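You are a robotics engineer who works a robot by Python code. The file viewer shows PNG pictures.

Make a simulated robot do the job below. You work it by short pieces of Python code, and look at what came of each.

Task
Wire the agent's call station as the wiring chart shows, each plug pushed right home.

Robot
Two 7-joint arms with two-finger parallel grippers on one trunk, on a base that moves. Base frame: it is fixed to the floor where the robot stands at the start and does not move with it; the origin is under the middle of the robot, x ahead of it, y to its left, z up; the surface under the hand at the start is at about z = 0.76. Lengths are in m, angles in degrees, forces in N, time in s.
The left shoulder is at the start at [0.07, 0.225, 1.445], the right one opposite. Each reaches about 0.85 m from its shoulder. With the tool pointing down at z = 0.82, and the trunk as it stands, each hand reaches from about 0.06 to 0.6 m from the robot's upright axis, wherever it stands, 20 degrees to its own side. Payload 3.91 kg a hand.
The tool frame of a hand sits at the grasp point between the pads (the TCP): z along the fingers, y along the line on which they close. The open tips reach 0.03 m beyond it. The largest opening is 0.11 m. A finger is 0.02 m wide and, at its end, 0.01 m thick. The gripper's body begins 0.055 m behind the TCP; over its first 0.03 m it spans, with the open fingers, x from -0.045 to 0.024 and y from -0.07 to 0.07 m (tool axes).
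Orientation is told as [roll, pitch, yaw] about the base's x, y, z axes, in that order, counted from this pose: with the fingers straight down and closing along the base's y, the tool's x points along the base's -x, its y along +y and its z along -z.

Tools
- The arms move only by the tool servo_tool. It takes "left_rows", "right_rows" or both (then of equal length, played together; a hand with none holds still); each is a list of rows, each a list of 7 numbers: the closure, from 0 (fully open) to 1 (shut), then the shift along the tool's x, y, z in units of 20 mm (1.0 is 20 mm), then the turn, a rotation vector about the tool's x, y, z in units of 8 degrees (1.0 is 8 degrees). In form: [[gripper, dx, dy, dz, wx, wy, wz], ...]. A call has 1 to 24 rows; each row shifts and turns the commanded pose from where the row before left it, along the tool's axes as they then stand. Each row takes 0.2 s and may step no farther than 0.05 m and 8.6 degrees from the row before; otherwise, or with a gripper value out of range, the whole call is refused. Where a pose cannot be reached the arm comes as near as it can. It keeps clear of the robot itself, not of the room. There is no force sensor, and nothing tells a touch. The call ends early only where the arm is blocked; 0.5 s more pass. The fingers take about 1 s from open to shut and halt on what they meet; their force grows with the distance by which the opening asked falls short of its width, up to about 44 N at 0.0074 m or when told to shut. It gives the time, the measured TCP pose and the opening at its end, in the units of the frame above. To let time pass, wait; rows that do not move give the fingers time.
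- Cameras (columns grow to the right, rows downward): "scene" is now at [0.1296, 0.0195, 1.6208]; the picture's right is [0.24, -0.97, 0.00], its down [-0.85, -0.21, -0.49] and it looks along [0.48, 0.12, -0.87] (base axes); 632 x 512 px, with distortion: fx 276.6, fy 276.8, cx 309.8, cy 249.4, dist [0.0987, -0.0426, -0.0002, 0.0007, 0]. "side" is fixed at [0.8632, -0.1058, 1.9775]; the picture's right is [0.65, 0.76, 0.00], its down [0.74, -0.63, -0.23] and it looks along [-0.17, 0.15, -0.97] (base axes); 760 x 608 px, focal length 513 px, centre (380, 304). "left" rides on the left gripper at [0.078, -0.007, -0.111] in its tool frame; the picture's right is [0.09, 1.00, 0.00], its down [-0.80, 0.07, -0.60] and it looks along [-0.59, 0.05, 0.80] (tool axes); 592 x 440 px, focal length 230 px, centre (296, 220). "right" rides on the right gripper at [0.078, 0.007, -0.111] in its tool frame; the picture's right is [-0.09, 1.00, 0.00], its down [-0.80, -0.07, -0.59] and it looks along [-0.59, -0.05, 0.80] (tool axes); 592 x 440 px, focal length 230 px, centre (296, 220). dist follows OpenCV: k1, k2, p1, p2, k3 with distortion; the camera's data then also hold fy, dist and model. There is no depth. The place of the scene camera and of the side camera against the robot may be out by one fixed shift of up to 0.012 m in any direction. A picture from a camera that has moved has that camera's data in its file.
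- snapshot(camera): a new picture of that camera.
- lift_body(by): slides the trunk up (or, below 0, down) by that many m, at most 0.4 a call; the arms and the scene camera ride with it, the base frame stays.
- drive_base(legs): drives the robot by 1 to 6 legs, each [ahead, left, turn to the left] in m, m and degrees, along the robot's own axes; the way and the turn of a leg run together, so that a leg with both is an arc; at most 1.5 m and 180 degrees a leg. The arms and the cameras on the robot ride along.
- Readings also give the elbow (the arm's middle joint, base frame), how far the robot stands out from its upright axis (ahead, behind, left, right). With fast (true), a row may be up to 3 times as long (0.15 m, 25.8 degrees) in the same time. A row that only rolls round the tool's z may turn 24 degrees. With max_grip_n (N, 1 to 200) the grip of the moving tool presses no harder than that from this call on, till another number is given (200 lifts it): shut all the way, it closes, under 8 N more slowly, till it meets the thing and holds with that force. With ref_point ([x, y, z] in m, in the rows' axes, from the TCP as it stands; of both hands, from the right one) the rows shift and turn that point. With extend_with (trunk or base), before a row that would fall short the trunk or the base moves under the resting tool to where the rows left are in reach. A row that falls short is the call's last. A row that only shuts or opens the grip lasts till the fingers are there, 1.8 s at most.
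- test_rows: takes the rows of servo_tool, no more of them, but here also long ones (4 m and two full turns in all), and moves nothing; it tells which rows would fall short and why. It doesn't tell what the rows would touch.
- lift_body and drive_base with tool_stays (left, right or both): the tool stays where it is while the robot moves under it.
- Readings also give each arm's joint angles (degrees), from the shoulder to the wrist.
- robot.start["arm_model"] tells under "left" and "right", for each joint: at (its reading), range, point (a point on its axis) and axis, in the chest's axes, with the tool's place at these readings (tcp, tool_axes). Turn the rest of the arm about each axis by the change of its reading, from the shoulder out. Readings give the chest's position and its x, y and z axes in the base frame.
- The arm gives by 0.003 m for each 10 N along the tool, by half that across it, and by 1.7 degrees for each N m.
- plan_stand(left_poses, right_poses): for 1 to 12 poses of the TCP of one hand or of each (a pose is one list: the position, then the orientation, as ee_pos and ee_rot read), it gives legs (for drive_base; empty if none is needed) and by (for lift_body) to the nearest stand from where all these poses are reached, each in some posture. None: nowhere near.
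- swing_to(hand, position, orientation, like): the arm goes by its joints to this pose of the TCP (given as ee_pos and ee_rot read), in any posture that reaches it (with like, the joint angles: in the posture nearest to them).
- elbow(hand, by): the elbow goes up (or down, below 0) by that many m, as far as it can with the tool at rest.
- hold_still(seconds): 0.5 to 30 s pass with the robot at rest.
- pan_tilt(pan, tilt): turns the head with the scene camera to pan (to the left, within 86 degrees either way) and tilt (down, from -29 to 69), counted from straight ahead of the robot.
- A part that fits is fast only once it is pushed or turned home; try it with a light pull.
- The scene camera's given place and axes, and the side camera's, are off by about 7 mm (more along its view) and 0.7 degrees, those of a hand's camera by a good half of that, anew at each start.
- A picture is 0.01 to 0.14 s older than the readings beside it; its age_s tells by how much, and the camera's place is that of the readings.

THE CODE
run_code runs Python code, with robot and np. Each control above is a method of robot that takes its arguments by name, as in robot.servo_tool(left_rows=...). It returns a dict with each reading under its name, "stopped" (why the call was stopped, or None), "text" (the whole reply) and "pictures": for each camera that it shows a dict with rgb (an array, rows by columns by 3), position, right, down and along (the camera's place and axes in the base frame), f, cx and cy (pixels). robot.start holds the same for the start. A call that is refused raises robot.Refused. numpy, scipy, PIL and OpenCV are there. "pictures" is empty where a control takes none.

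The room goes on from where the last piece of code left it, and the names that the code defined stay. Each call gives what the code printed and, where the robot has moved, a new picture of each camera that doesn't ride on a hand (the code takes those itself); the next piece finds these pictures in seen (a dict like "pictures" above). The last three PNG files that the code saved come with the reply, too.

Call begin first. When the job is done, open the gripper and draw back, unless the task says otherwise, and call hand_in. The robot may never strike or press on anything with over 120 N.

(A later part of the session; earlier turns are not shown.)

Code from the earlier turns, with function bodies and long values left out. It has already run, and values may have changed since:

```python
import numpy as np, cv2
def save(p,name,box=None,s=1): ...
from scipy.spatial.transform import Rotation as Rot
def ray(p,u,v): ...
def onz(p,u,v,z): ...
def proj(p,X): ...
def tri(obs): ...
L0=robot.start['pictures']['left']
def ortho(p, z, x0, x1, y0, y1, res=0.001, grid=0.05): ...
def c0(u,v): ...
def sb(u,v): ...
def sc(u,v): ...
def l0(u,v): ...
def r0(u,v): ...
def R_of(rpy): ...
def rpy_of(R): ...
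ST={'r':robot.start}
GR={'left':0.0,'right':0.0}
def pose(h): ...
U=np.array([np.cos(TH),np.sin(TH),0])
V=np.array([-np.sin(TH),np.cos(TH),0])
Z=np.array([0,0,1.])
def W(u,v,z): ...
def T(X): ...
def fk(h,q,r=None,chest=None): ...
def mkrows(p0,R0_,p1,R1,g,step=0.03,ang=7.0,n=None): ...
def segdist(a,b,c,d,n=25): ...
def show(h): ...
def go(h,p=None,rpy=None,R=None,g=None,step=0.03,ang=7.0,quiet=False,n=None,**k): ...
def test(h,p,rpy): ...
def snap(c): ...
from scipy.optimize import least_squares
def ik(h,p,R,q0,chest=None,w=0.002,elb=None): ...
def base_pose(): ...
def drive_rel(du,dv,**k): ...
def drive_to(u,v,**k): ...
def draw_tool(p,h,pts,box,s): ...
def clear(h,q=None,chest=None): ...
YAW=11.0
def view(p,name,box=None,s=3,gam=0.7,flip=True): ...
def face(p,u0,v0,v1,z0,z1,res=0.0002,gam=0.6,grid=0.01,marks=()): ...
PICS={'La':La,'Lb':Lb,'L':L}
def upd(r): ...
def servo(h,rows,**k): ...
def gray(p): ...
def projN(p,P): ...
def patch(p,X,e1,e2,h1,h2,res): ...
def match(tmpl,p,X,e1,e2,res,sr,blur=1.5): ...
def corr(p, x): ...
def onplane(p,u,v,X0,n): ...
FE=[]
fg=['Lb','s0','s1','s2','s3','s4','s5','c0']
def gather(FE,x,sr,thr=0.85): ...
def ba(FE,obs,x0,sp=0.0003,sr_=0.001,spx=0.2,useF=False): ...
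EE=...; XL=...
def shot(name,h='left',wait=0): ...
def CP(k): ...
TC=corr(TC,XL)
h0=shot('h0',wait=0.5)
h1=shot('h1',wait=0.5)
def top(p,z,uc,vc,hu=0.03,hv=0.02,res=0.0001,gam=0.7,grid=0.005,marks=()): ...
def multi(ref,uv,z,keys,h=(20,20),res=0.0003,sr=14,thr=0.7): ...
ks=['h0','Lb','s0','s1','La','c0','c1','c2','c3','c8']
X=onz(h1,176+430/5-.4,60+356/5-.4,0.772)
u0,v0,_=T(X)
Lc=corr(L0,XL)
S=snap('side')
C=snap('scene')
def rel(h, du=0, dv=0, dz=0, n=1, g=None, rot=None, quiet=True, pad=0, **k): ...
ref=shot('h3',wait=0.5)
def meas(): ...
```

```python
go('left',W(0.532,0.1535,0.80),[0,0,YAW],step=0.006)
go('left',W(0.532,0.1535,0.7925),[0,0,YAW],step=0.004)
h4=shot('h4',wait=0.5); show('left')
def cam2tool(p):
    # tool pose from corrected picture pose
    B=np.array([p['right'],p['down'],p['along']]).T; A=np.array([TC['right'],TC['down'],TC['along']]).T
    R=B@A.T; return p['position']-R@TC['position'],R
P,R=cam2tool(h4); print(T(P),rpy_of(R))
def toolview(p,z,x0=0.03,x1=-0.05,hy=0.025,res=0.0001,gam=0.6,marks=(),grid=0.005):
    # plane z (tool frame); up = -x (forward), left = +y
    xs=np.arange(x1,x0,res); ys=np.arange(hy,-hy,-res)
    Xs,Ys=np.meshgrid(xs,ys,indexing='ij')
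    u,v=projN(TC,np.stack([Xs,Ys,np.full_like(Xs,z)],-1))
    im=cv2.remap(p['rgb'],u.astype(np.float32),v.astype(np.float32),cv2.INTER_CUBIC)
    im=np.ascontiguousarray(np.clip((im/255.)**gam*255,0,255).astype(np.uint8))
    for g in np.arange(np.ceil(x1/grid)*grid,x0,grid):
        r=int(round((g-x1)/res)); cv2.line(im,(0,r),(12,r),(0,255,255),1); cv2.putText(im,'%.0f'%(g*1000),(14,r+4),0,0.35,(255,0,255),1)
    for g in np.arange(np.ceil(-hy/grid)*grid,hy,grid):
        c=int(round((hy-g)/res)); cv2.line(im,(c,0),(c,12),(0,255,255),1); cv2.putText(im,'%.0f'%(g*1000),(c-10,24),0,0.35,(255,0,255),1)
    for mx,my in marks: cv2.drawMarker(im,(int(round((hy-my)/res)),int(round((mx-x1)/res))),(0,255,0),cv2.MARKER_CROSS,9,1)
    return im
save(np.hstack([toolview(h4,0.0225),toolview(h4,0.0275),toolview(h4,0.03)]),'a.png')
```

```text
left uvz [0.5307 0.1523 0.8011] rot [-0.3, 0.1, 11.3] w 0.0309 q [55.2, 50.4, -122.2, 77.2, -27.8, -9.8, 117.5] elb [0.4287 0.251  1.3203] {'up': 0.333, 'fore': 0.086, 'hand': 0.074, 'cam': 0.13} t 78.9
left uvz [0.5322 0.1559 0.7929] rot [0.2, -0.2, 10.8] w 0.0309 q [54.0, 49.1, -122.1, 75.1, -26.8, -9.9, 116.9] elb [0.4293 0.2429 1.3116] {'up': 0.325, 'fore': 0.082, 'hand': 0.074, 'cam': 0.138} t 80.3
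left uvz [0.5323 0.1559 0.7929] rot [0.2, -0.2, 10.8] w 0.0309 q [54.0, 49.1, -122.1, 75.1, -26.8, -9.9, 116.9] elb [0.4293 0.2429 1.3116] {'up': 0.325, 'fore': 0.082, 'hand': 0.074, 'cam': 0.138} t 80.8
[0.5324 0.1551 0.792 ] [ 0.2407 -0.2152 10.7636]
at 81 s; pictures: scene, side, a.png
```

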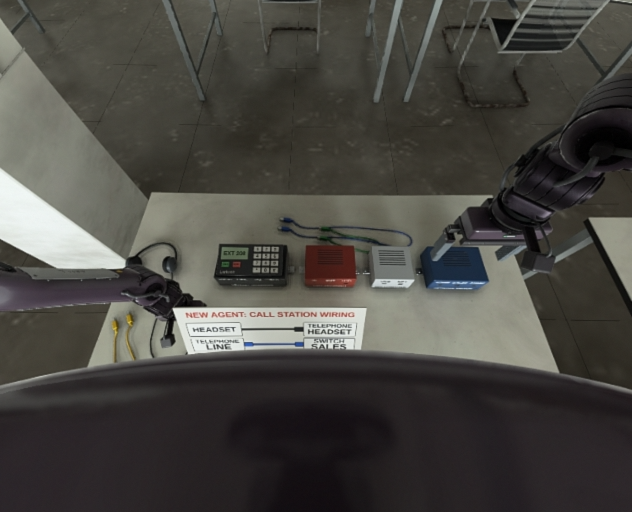

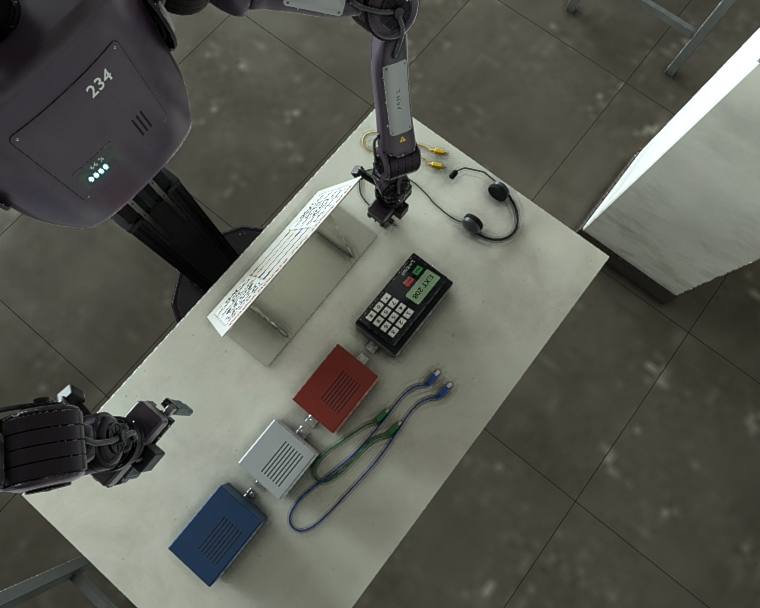

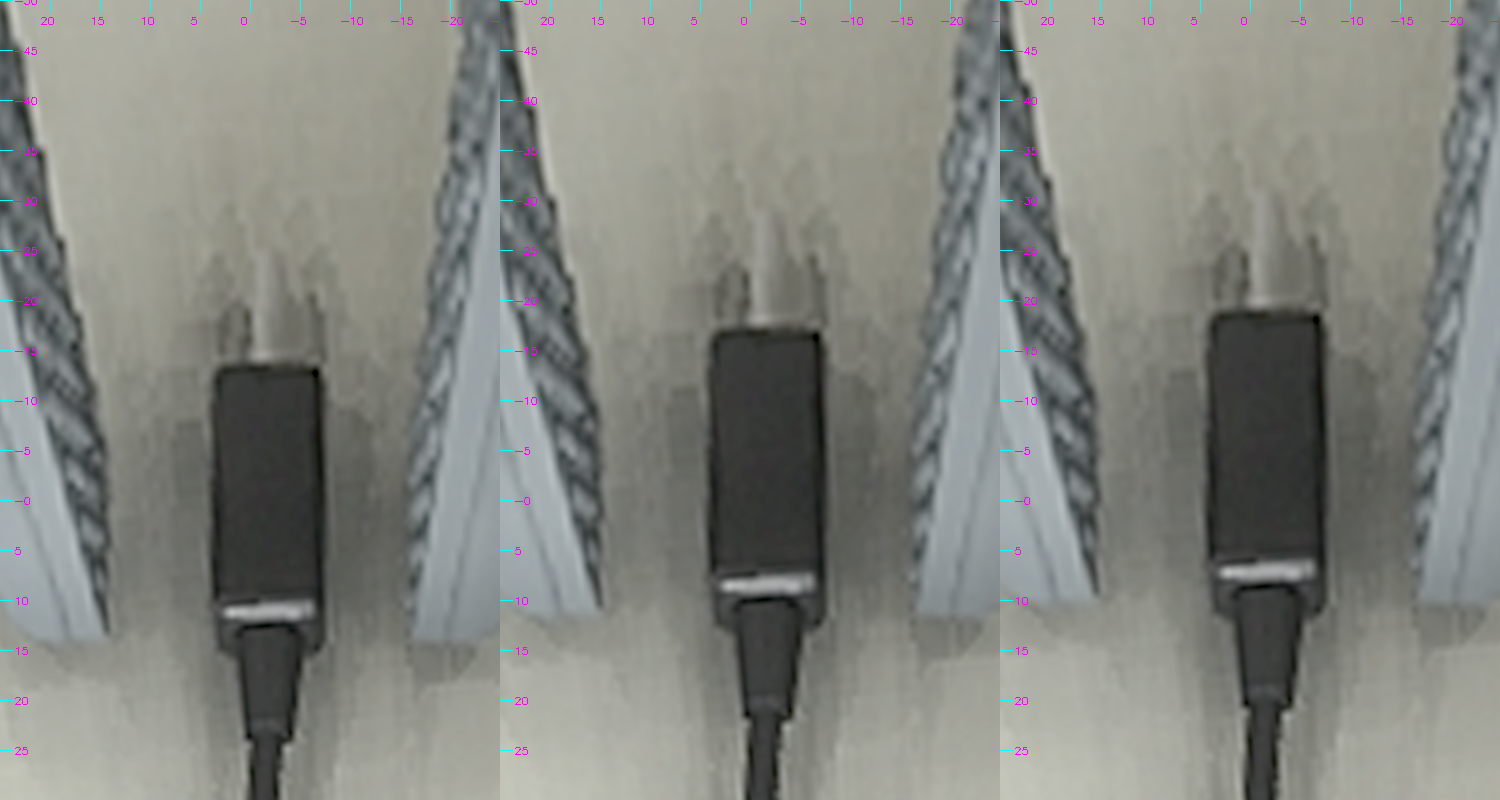

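```python
rel('left',-0.0015,-0.0012,-0.0007,pad=1,quiet=False)
h5=shot('h5')
rel('left',g=0.86,pad=1)
rel('left',g=1.0,pad=2,quiet=False)
h6=shot('h6')
rel('left',0.006,0.002,0.015,n=3,quiet=False)
rel('left',0.03,0.0,0.016,n=4,quiet=False)
h7=shot('h7',wait=0.5)
save(np.hstack([toolview(h5,0.027),toolview(h6,0.027),toolview(h7,0.027)]),'a.png')
```

```text
left uvz [0.5316 0.154  0.7923] rot [0.2, -0.2, 10.8] w 0.0309 q [53.8, 49.0, -122.1, 75.1, -26.7, -10.0, 117.0] elb [0.4293 0.2429 1.3116] {'up': 0.324, 'fore': 0.08, 'hand': 0.073, 'cam': 0.139} t 81.3
left uvz [0.5312 0.154  0.7921] rot [0.2, -0.1, 10.8] w 0.0108 q [53.8, 49.0, -122.1, 75.0, -26.8, -10.0, 117.0] elb [0.4283 0.2467 1.3107] {'up': 0.324, 'fore': 0.08, 'hand': 0.074, 'cam': 0.139} t 83.5
left uvz [0.5361 0.1559 0.8061] rot [0.3, -0.1, 10.8] w 0.0108 q [55.8, 51.0, -121.5, 77.8, -28.8, -10.5, 116.7] elb [0.4285 0.2494 1.3216] {'up': 0.337, 'fore': 0.091, 'hand': 0.078, 'cam': 0.125} t 84.4
left uvz [0.5676 0.154  0.8237] rot [0.2, -0.1, 10.8] w 0.0108 q [59.4, 49.8, -121.2, 76.5, -32.5, -8.3, 117.6] elb [0.4391 0.2433 1.3284] {'up': 0.34, 'fore': 0.114, 'hand': 0.094, 'cam': 0.101} t 85.7
at 86 s; pictures: scene, side, a.png
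```

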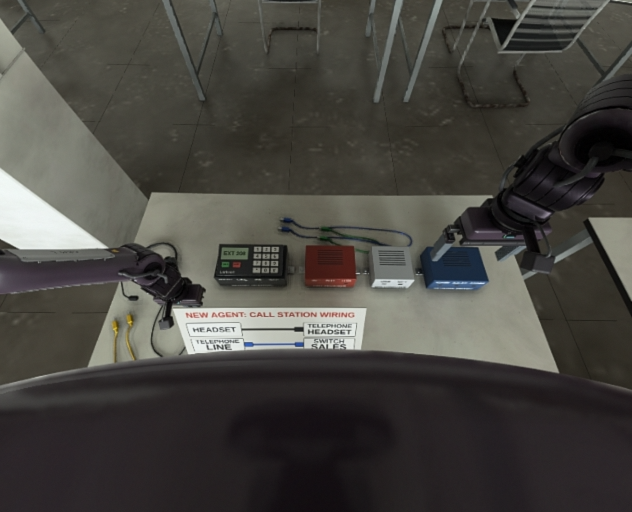

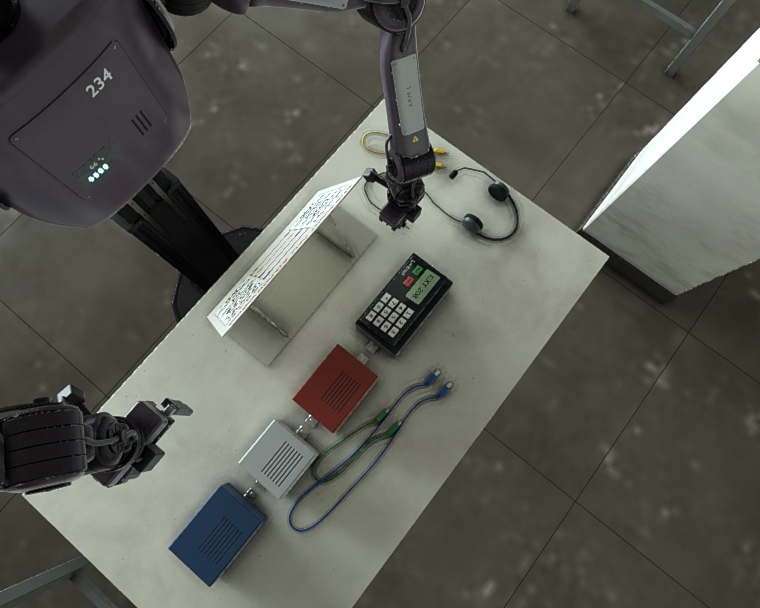

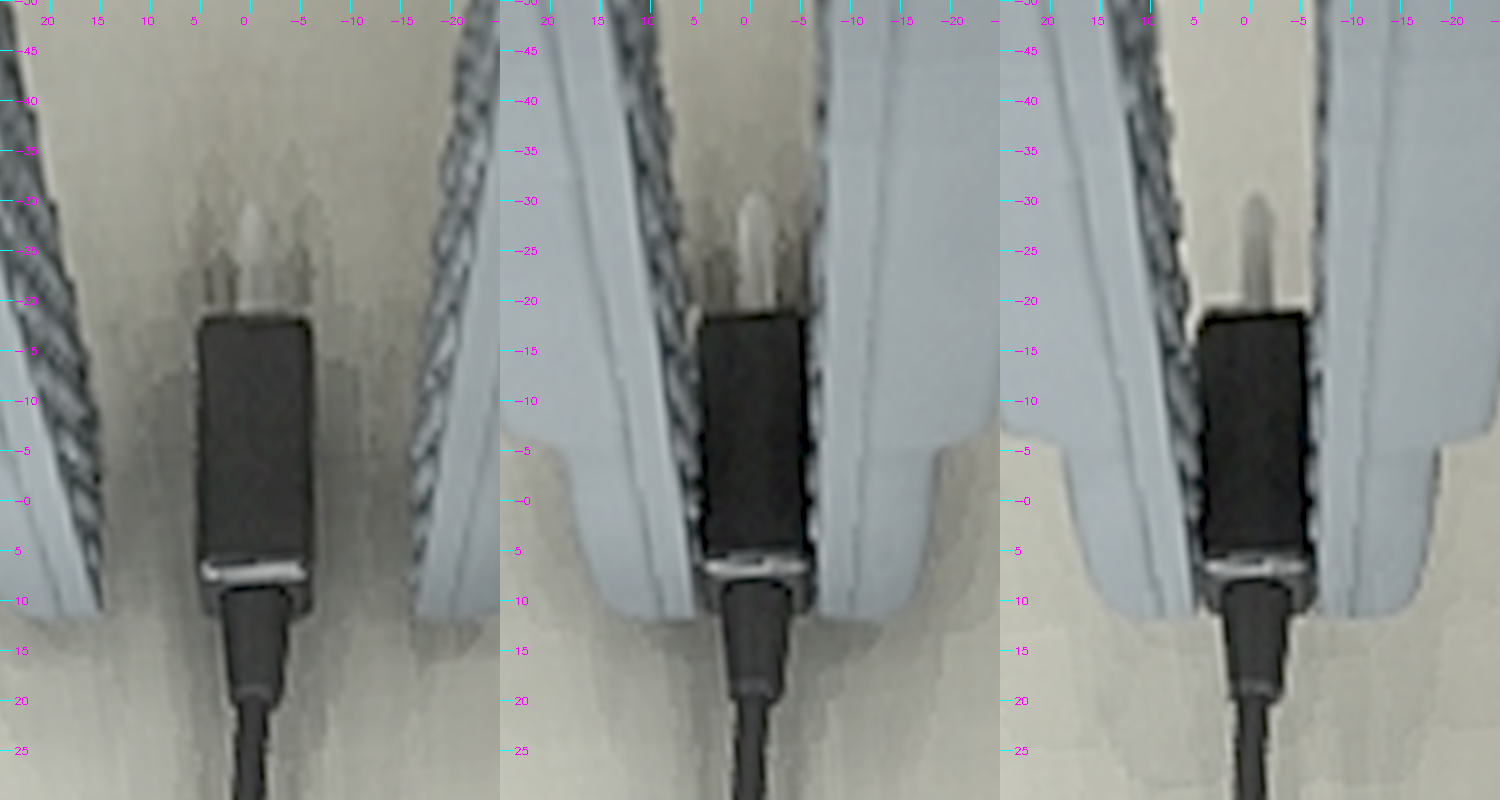

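```python
LEV=np.array([0,0,0.135])
def withE(p,e):
    # p nominal picture; e pose error in its axes
    q=dict(p); A=np.array([corr(p,np.zeros(6))[a] for a in ('right','down','along')]).T; Re=Rot.from_rotvec(e[3:]).as_matrix()
    q['position']=p['position']+A@(XL[:3]+e[:3]+LEV-Re@LEV); B=A@Re@Rot.from_rotvec(XL[3:6]).as_matrix()
    q['right'],q['down'],q['along']=B.T; return q
def RP(k): return withE(PICS[k],EE[k])
def ringfit(p,X,kind='jack',res=0.0001):
    a=np.arange(-90,91)*res; A,B=np.meshgrid(a,a)
    if kind=='jack':
        r=np.hypot(A,B); t=np.exp(-((r-0.0026)/0.0006)**2)-0.5*(r<0.0018); t=t[40:-40,40:-40]
    else:
        hw,hh=kind; d=np.maximum(abs(A)-hw,abs(B)-hh); t=np.exp(-(d/0.0006)**2)-0.3*(d<-0.0008)
    uv,s=match(t.astype(np.float32),p,X,V,Z,res,25,blur=2)
    return (None,0) if uv is None else (onplane(p,*uv,X,U),s)
SOCK={}
for nm,v,kind,keys in [('HS',0.067,'jack',['Lb','s0']),('LINE',0.0187,(0.0066,0.0052),['Lb','s0','s1']),('REC',-0.0804,'jack',['s1','s2']),('IN',-0.2056,'jack',['s3','s4','s5']),('OUT',-0.2562,'jack',['s4','s5'])]:
    out=[]
    for k in keys:
        X,s=ringfit(RP(k),W(0.6447 if v>-0.1 else 0.6443,v,0.795),kind); print(nm,k,T(X),round(s,2)); out.append(X)
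    SOCK[nm]=np.mean(out,0)
# more face features
for ref,v,z,h in [('s0',0.055,0.7683,(24,24)),('Lb',0.006,0.7683,(30,24)),('s2',-0.047,0.7683,(30,24)),('s2',-0.067,0.7683,(24,24)),('s4',-0.2056,0.813,(30,18)),('s4',-0.2562,0.813,(40,18)),('s4',-0.238,0.768,(40,24)),('s5',-0.295,0.768,(40,24)),('s5',-0.307,0.795,(36,20)),('s5',-0.307,0.812,(40,16)),('s0',0.067,0.8125,(60,14)),('s0',0.0187,0.8115,(50,14))]:
    X=W(0.6448,v,z); FE.append(dict(ref=ref,uv=proj(RP(ref),X),X=X,e1=V,e2=Z,h=h,res=0.00025,grp=fg))
def prepT(FE):
    for f in FE:
        rp=RP(f['ref']); n=np.cross(f['e1'],f['e2']); X=onplane(rp,*f['uv'],f['X'],n)
        f['T']=patch(rp,X,f['e1'],f['e2'],*f['h'],f['res'])[0]
prepT(FE)
def locate(name,thr=0.88,verbose=True,sp=0.0006,sr_=0.001,FEs=None,e0=None):
    p=PICS[name]; e=np.zeros(6) if e0 is None else e0; FEs=FEs or FE
    for sr in (14,5):
        q=withE(p,e); ob=[]
        for j,f in enumerate(FEs):
            if (f['X']-q['position'])@q['along']<0.03 or np.linalg.norm(f['X']-q['position'])>0.30: continue
            uv,s=match(f['T'],q,f['X'],f['e1'],f['e2'],f['res'],sr)
            if s>thr: ob.append((j,uv))
        if not ob: print('no features'); return q
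        X=np.array([FEs[j]['X'] for j,_ in ob]); UV=np.array([uv for _,uv in ob])
        def res(e):
            u,v=projN(withE(p,e),X); return np.r_[(np.stack([u,v],1)-UV).ravel()/0.1,e[:3]/sp,e[3:]/sr_]
        s=least_squares(res,e,loss='soft_l1',x_scale=1e-3); e=s.x
    r=res(e)[:-6]*0.1; sd=np.sqrt(np.diag(np.linalg.inv(s.jac.T@s.jac)))
    if verbose: print('  feats',[j for j,_ in ob],'rms %.2f'%np.sqrt((r**2).mean()),'e mm',(e*1000).round(2),'sd',(sd[:3]*1000).round(2))
    EE[name]=e
    return withE(p,e)
TIP=np.array([-0.0300,-0.0006,0.027])
CNT=[0]
def look(sock,verbose=True,wait=0):
    CNT[0]+=1; nm='k%d'%CNT[0]; shot(nm,wait=wait); q=locate(nm,verbose=verbose)
    P,R=cam2tool(q); tip=P+R@TIP; d=T(tip-SOCK[sock])
    print(nm,'tip-socket mm (u,v,z)',(d*1000).round(2),'rpy',(rpy_of(Rot.from_euler('z',-YAW,degrees=True).as_matrix()@R)).round(2),'w',ST['r']['left_gripper_width'])
    return d,q
tgt=SOCK['HS']-R_of([0,0,YAW])@TIP; print(T(tgt))
go('left',W(0.598,0.15,T(tgt)[2]),[0,0,YAW],step=0.012)
go('left',tgt-0.014*U,[0,0,YAW],step=0.015)
d,q=look('HS',wait=0.5)
def fv(q,sock,hv=0.02,hz=0.025,du=0,res=0.0001,gam=0.6):
    u,v,z=T(SOCK[sock]); P,R=cam2tool(q); t=T(P+R@TIP)
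    return face(q,u+du,v-hv,v+hv,z-hz-0.01,z+hz-0.01,res=res,gam=gam,grid=0.005,marks=[(v,z),(t[1],t[2])])
save(np.hstack([fv(q,'HS'),toolview(q,0.027,0.01,-0.04)[:500]]) if False else fv(q,'HS'),'a.png',s=2); view(q,'b.png',s=2)
```

```text
HS Lb [0.6447 0.0694 0.7954] 0.91
HS s0 [0.6447 0.0694 0.7955] 0.93
LINE Lb [0.6447 0.0195 0.7952] 0.84
LINE s0 [0.6447 0.0195 0.7952] 0.83
LINE s1 [0.6447 0.0194 0.7951] 0.82
REC s1 [ 0.6447 -0.0807  0.795 ] 0.92
REC s2 [ 0.6447 -0.0807  0.7947] 0.94
IN s3 [ 0.6443 -0.2058  0.7948] 0.92
IN s4 [ 0.6443 -0.2058  0.7948] 0.93
IN s5 [ 0.6443 -0.2058  0.7949] 0.92
OUT s4 [ 0.6443 -0.2559  0.7948] 0.94
OUT s5 [ 0.6443 -0.2559  0.7948] 0.93
[0.6147 0.07   0.8224]
left uvz [0.5984 0.1506 0.8218] rot [0.2, -0.1, 10.8] w 0.0108 q [59.4, 45.7, -119.4, 70.2, -34.8, -5.2, 117.3] elb [0.4521 0.2317 1.3235] {'up': 0.325, 'fore': 0.13, 'hand': 0.115, 'cam': 0.099} t 87.1
left uvz [0.6003 0.0695 0.8234] rot [-0.3, 0.0, 11.2] w 0.0108 q [58.8, 39.1, -117.0, 73.3, -38.4, -10.9, 124.8] elb [0.4697 0.2031 1.3123] {'up': 0.301, 'fore': 0.125, 'hand': 0.108, 'cam': 0.085} t 88.9
  feats [0, 3, 19, 20, 21, 26, 27] rms 0.21 e mm [ 0.46 -0.21  0.42 -0.54  0.28 -0.06] sd [0.14 0.11 0.23]
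k1 tip-socket mm (u,v,z) [-14.75   1.64   0.14] rpy [-0.29 -0.07  0.22] w 0.0108
at 89 s; pictures: scene, side, a.png, b.png
```

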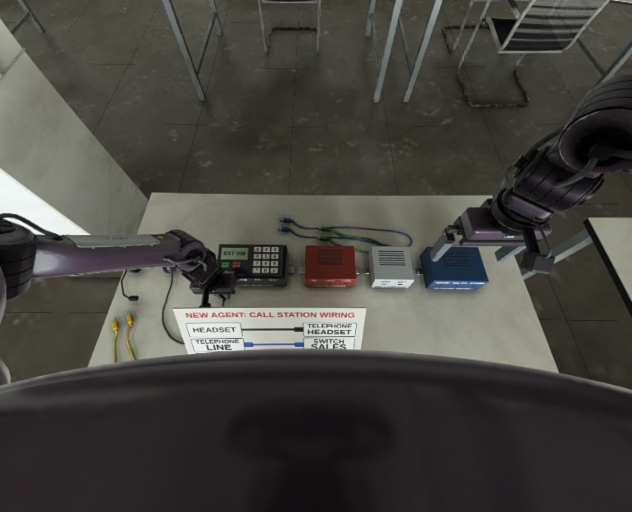

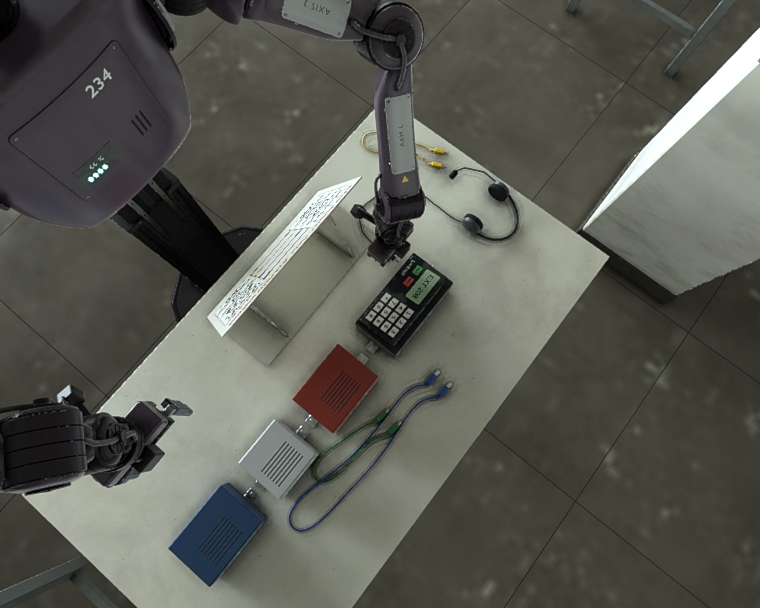

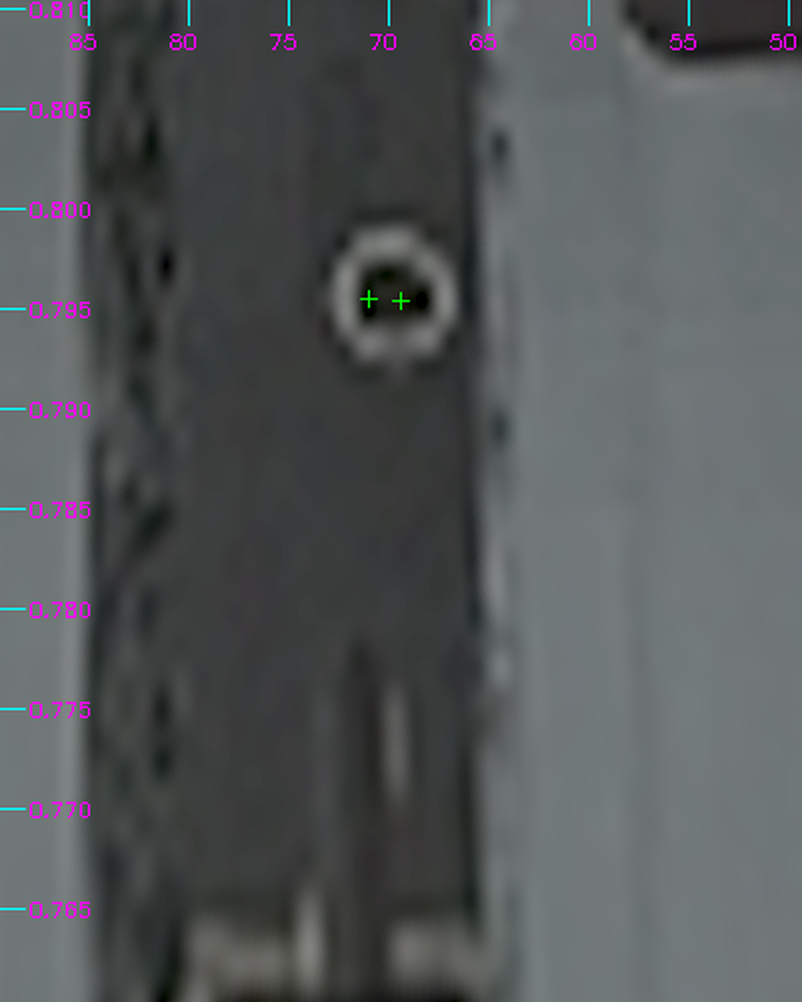

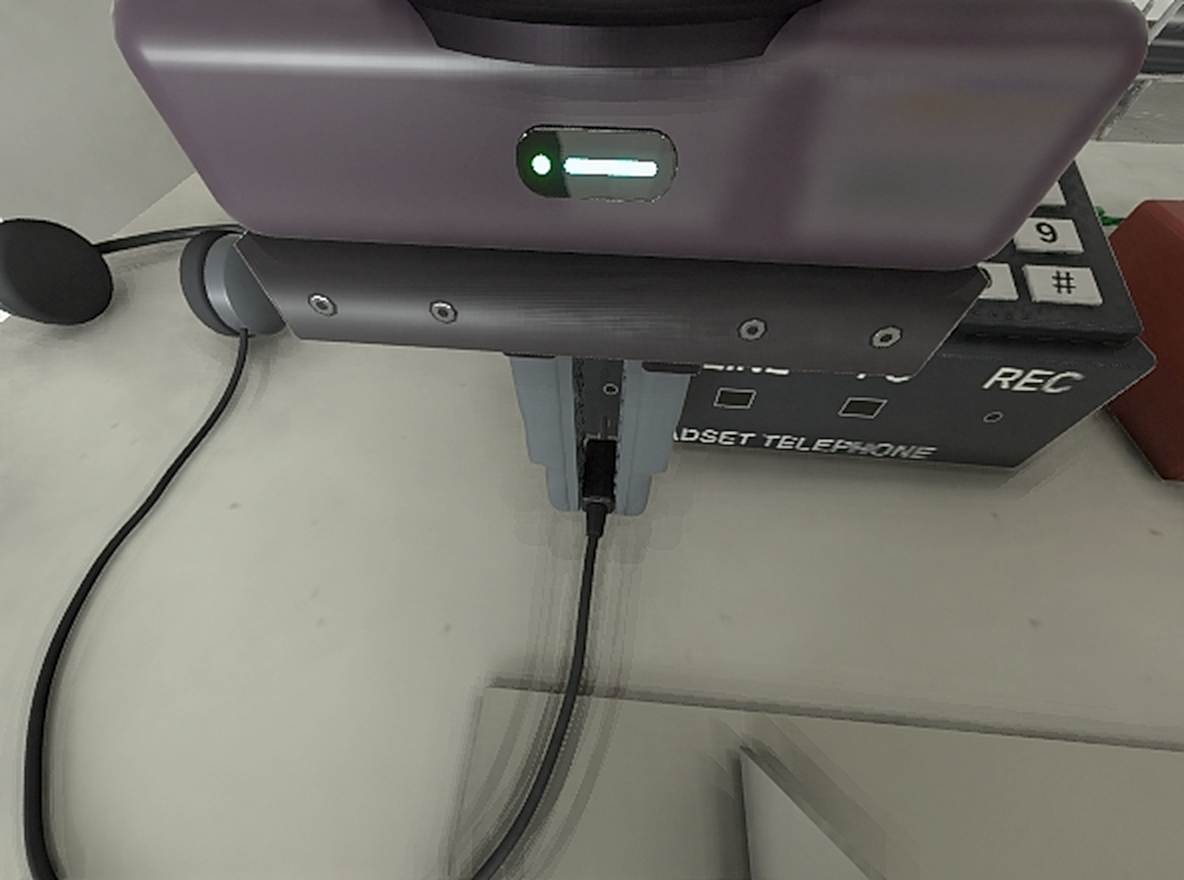

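```python
KIND={'HS':'jack','REC':'jack','IN':'jack','LINE':(0.0066,0.0052)}
BIAS={}
def look(sock,verbose=False,wait=0,ring=True):
    CNT[0]+=1; nm='k%d'%CNT[0]; shot(nm,wait=wait); q=locate(nm,verbose=verbose)
    P,R=cam2tool(q); tip=P+R@TIP; d0=T(tip-SOCK[sock]); s=0; b=BIAS.get(sock,np.zeros(3))
    if ring and d0[0]<-0.0025 and sock in KIND:
        X,s=ringfit(q,SOCK[sock],KIND[sock])
        if s>0.75: b=T(X-SOCK[sock]); BIAS[sock]=b
    d=d0-b
    print(nm,'tip-socket mm',(d*1000).round(2),'bias',(b*1000).round(2)[1:],'s %.2f'%s,'rpy',(rpy_of(Rot.from_euler('z',-YAW,degrees=True).as_matrix()@R)).round(2),'w',ST['r']['left_gripper_width'],'ee',(T(pose('left')[0])*1000).round(1))
    return d,q
d,q=look('HS')
for tu in (-0.011,-0.008,-0.0055,-0.0035):
    rel('left',tu-d[0],-d[1]*0.8,-d[2]*0.8,n=2,pad=1); d,q=look('HS')
save(fv(q,'HS',hz=0.02),'a.png',s=2)
```

```text
k2 tip-socket mm [-14.75   1.14  -0.12] bias [0.5  0.26] s 0.84 rpy [-0.29 -0.07  0.22] w 0.0108 ee [599.9  70.1 822. ]
k3 tip-socket mm [-10.38  -0.25   0.66] bias [0.23 0.02] s 0.90 rpy [-0.23 -0.16  0.31] w 0.0108 ee [604.9  68.8 822.8]
k4 tip-socket mm [-7.86 -0.42  0.36] bias [0.3  0.03] s 0.90 rpy [-0.28 -0.2   0.2 ] w 0.0108 ee [606.1  70.2 822. ]
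k5 tip-socket mm [-5.3  -0.18  0.01] bias [ 0.25 -0.06] s 0.91 rpy [-0.27 -0.16  0.29] w 0.0108 ee [609.7  68.5 821.9]
k6 tip-socket mm [-3.52  0.4   0.38] bias [ 0.17 -0.  ] s 0.88 rpy [-0.28 -0.18  0.3 ] w 0.0108 ee [610.5  70.1 823.1]
at 93 s; pictures: scene, side, a.png
```

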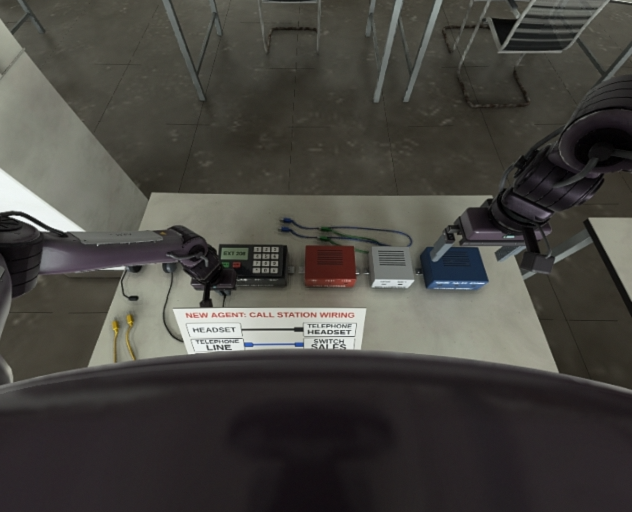

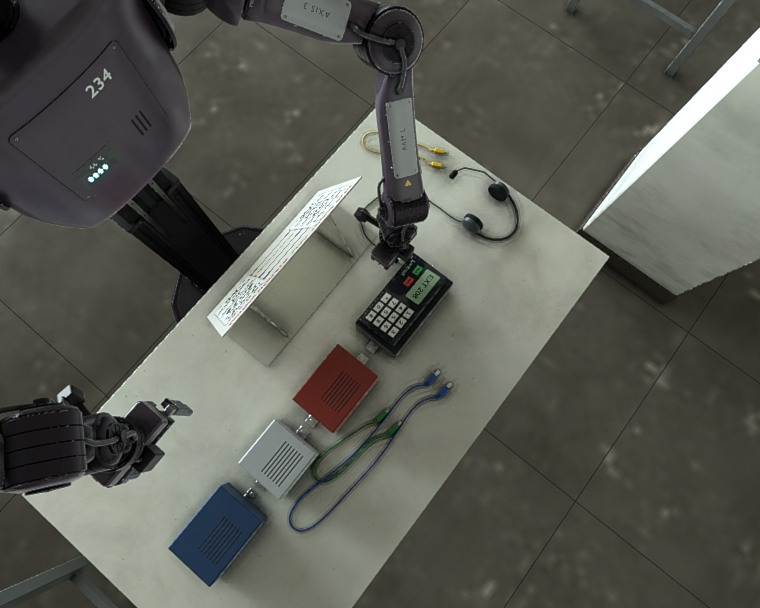

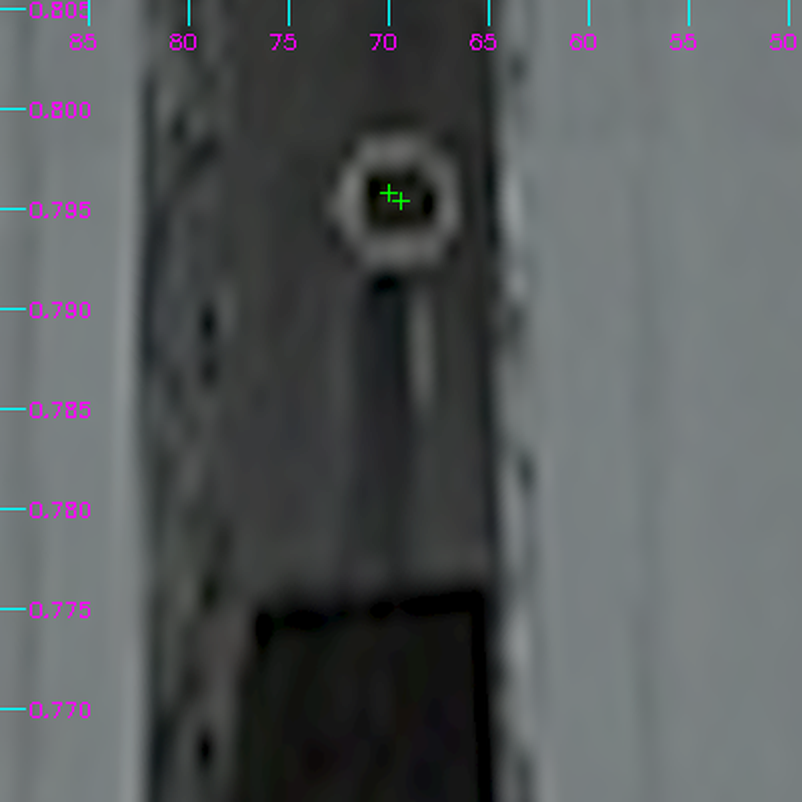

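```python
ims=[]
rel('left',0.002,-0.0002,-0.0002,n=2,pad=1); d,q=look('HS'); ims.append(fv(q,'HS',hv=0.015,hz=0.02))
for i in range(3):
    u0=d[0]
    rel('left',0.0025,0,0,n=2,pad=1); d,q=look('HS'); ims.append(fv(q,'HS',hv=0.015,hz=0.02))
    if d[0]-u0<0.001: break
save(np.hstack(ims),'a.png',s=1.3)
```

```text
k7 tip-socket mm [-1.34 -0.48  0.12] bias [ 0.17 -0.  ] s 0.00 rpy [-0.27 -0.19  0.24] w 0.0108 ee [613.6  69.4 822. ]
k8 tip-socket mm [ 0.53  0.31 -0.88] bias [ 0.17 -0.  ] s 0.00 rpy [-0.27 -0.09  0.26] w 0.0108 ee [615.   70.1 821.7]
k9 tip-socket mm [ 2.35  0.08 -0.24] bias [ 0.17 -0.  ] s 0.00 rpy [-0.23 -0.24  0.34] w 0.0108 ee [617.7  69.3 821.8]
k10 tip-socket mm [ 3.97  0.18 -0.09] bias [ 0.17 -0.  ] s 0.00 rpy [-0.33 -0.06  0.23] w 0.0108 ee [618.6  68.8 821.6]
at 96 s; pictures: scene, side, a.png
```

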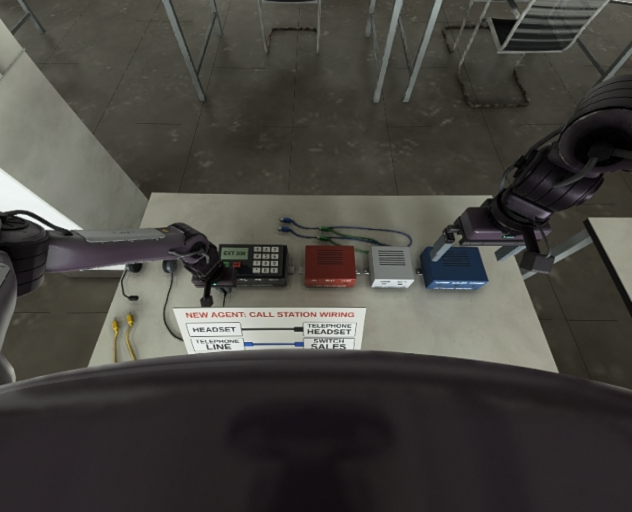

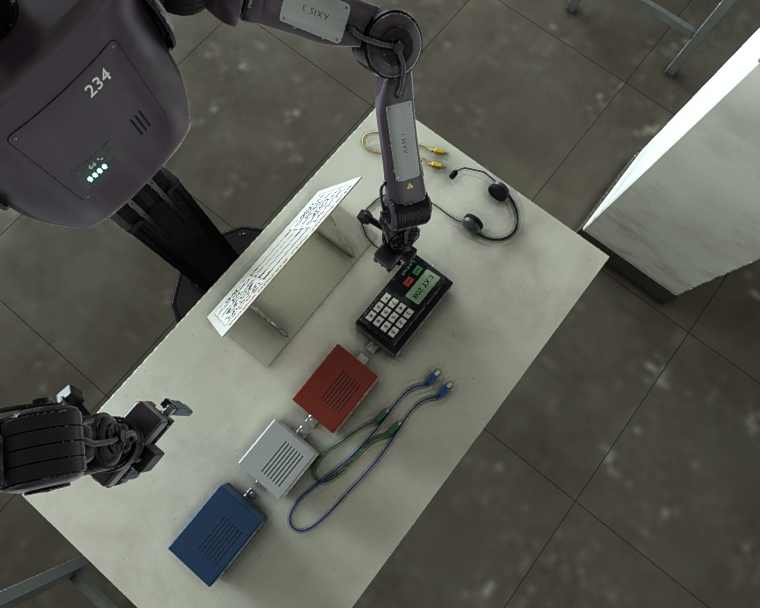

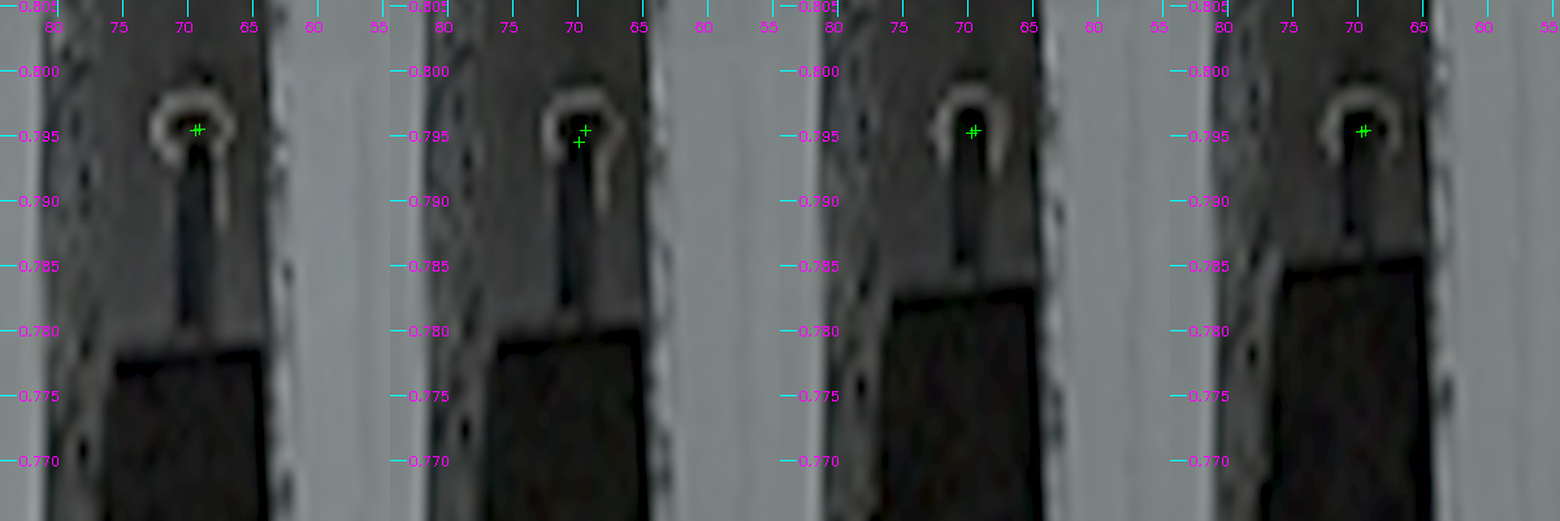

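```python
def slip(q,ref,xc=0.012,zc=0.026):
    a=dict(TC); a['rgb']=ref['rgb']; a.pop('g',None); b=dict(TC); b['rgb']=q['rgb']; b.pop('g',None)
    X=np.array([xc,-0.0006,zc]); ex=np.array([1.,0,0]); ey=np.array([0,1.,0])
    t,_,_=patch(a,X,ey,ex,22,45,0.0002); uv,s=match(t,b,X,ey,ex,0.0002,30)
    if uv is None: return None
    return ((onplane(TC,*uv,X,np.array([0,0,1.]))-X)[:2]*1000).round(2),round(s,2)
GREF=PICS['k6']
ims=[]
for i in range(6):
    u0=d[0]
    rel('left',0.003,0,0,n=2,pad=1); d,q=look('HS'); print('   slip',slip(q,GREF)); ims.append(fv(q,'HS',hv=0.012,hz=0.025))
    if d[0]-u0<0.0008: break
save(np.hstack(ims),'a.png',s=1.1)
```

```text
k11 tip-socket mm [ 7.21  0.18 -0.08] bias [ 0.17 -0.  ] s 0.00 rpy [-0.28  0.07  0.25] w 0.0108 ee [623.1  71.  821.9]
   slip (array([-0.  , -0.01]), 0.99)
k12 tip-socket mm [8.18 0.17 0.08] bias [ 0.17 -0.  ] s 0.00 rpy [-0.24  0.38  0.17] w 0.0108 ee [622.8  69.7 822.1]
   slip (array([-0.01, -0.01]), 1.0)
k13 tip-socket mm [9.1  0.13 0.03] bias [ 0.17 -0.  ] s 0.00 rpy [-0.15  0.59  0.22] w 0.0108 ee [623.4  69.8 821.8]
   slip (array([-0.01, -0.  ]), 0.99)
k14 tip-socket mm [13.38  0.17  0.04] bias [ 0.17 -0.  ] s 0.00 rpy [-0.14  0.45  0.24] w 0.0108 ee [629.1  69.6 822.6]
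   slip (array([ 0.01, -0.01]), 0.99)
k15 tip-socket mm [13.99  0.07 -0.19] bias [ 0.17 -0.  ] s 0.00 rpy [-0.23  0.77  0.13] w 0.0108 ee [629.3  70.5 822.7]
   slip (array([ 0.  , -0.01]), 0.99)
at 100 s; pictures: scene, side, a.png
```

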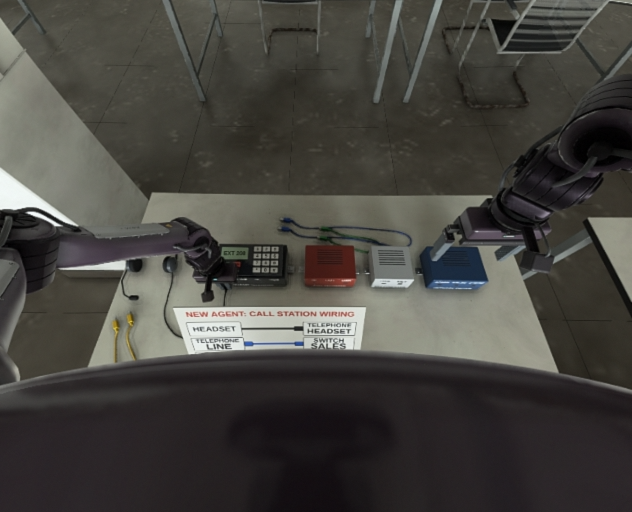

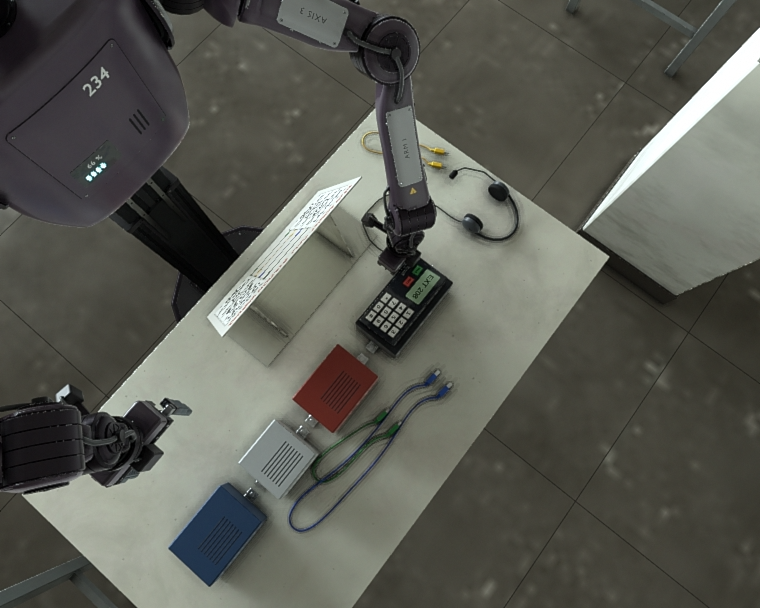

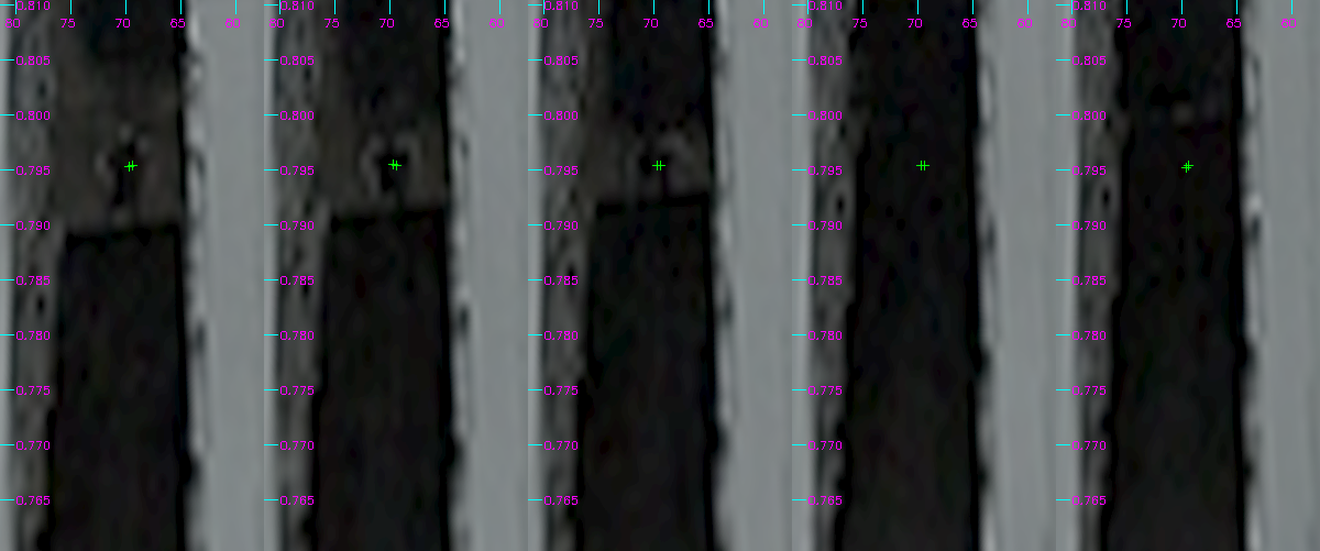

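```python
rel('left',0.0015,0,0,n=2,pad=2); d,q=look('HS'); print('   slip',slip(q,GREF))
for i in range(4):
    rel('left',-0.002,0,0,n=2,pad=1); d,q=look('HS'); print('   slip',slip(q,GREF))
    if d[0]<0.0134: break
```

```text
k16 tip-socket mm [13.97  0.08 -0.18] bias [ 0.17 -0.  ] s 0.00 rpy [-0.2   0.96  0.09] w 0.0108 ee [629.3  70.5 822.8]
   slip (array([ 0.01, -0.01]), 0.99)
k17 tip-socket mm [13.91  0.12 -0.06] bias [ 0.17 -0.  ] s 0.00 rpy [-0.16  0.69  0.11] w 0.0108 ee [629.2  70.5 822.6]
   slip (array([ 0.01, -0.01]), 0.99)
k18 tip-socket mm [13.92  0.09 -0.09] bias [ 0.17 -0.  ] s 0.00 rpy [-0.19  0.58  0.14] w 0.0108 ee [629.2  70.5 822.6]
   slip (array([ 0.01, -0.02]), 0.99)
k19 tip-socket mm [13.94  0.16 -0.03] bias [ 0.17 -0.  ] s 0.00 rpy [-0.21  0.22  0.21] w 0.0108 ee [629.1  70.5 822.5]
   slip (array([ 0.02, -0.01]), 0.99)
k20 tip-socket mm [14.14  0.09 -0.16] bias [ 0.17 -0.  ] s 0.00 rpy [-0.25  0.03  0.2 ] w 0.0108 ee [629.   70.5 822.4]
   slip (array([-0.02, -0.01]), 0.99)
at 104 s; pictures: scene, side
```

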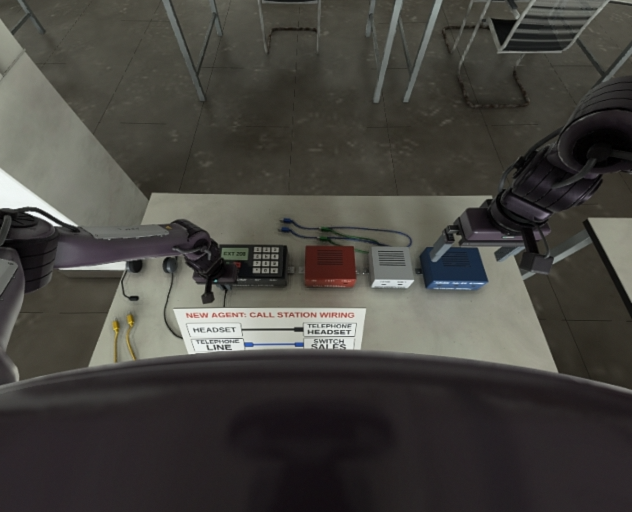

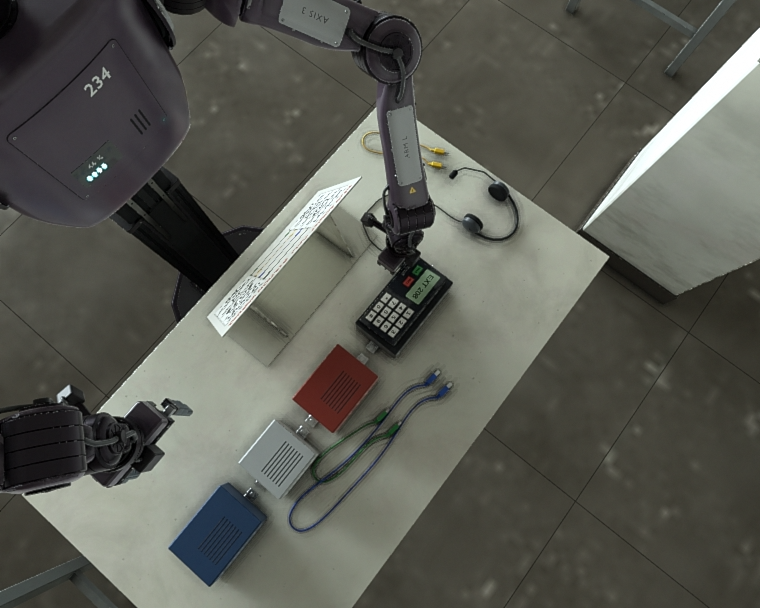

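```python
rel('left',-0.002,0,0,n=2,pad=1); d,q=look('HS'); print('   slip',slip(q,GREF))
rel('left',0.0025,0,0,n=2,pad=1); d,q=look('HS')
rel('left',g=0.75,pad=2); d,q=look('HS')
rel('left',-0.004,0,0.02,n=3); 
rel('left',-0.012,0,0.005,n=2,g=0.4,quiet=False); shot('v1',wait=0.5); q=locate('v1')
save(np.hstack([top(q,0.80,0.63,0.0694,gam=0.5),top(q,0.795,0.63,0.0694,gam=0.5)]),'a.png',s=1.5); view(q,'b.png',s=2)
```

```text
k21 tip-socket mm [14.01  0.14  0.02] bias [ 0.17 -0.  ] s 0.00 rpy [-0.18 -0.16  0.28] w 0.0108 ee [628.9  70.4 822.3]
   slip (array([ 0.02, -0.01]), 0.99)
k22 tip-socket mm [14.    0.14 -0.  ] bias [ 0.17 -0.  ] s 0.00 rpy [-0.2  -0.06  0.26] w 0.0108 ee [628.9  70.5 822.4]
k23 tip-socket mm [14.84 -0.27 -0.62] bias [ 0.17 -0.  ] s 0.00 rpy [-0.16  0.04  0.28] w 0.0275 ee [629.   69.7 821. ]
left uvz [0.6126 0.0703 0.846 ] rot [-0.3, 0.4, 11.2] w 0.0657 q [61.3, 40.2, -115.7, 75.4, -41.9, -10.6, 125.2] elb [0.476  0.2089 1.3224] {'up': 0.314, 'fore': 0.149, 'hand': 0.122, 'cam': 0.067} t 108.7
  feats [0, 3, 20, 21, 27, 28] rms 0.14 e mm [ 0.39  0.48 -0.22 -1.98 -0.06  0.18] sd [0.18 0.19 0.3 ]
at 109 s; pictures: scene, side, a.png, b.png
```

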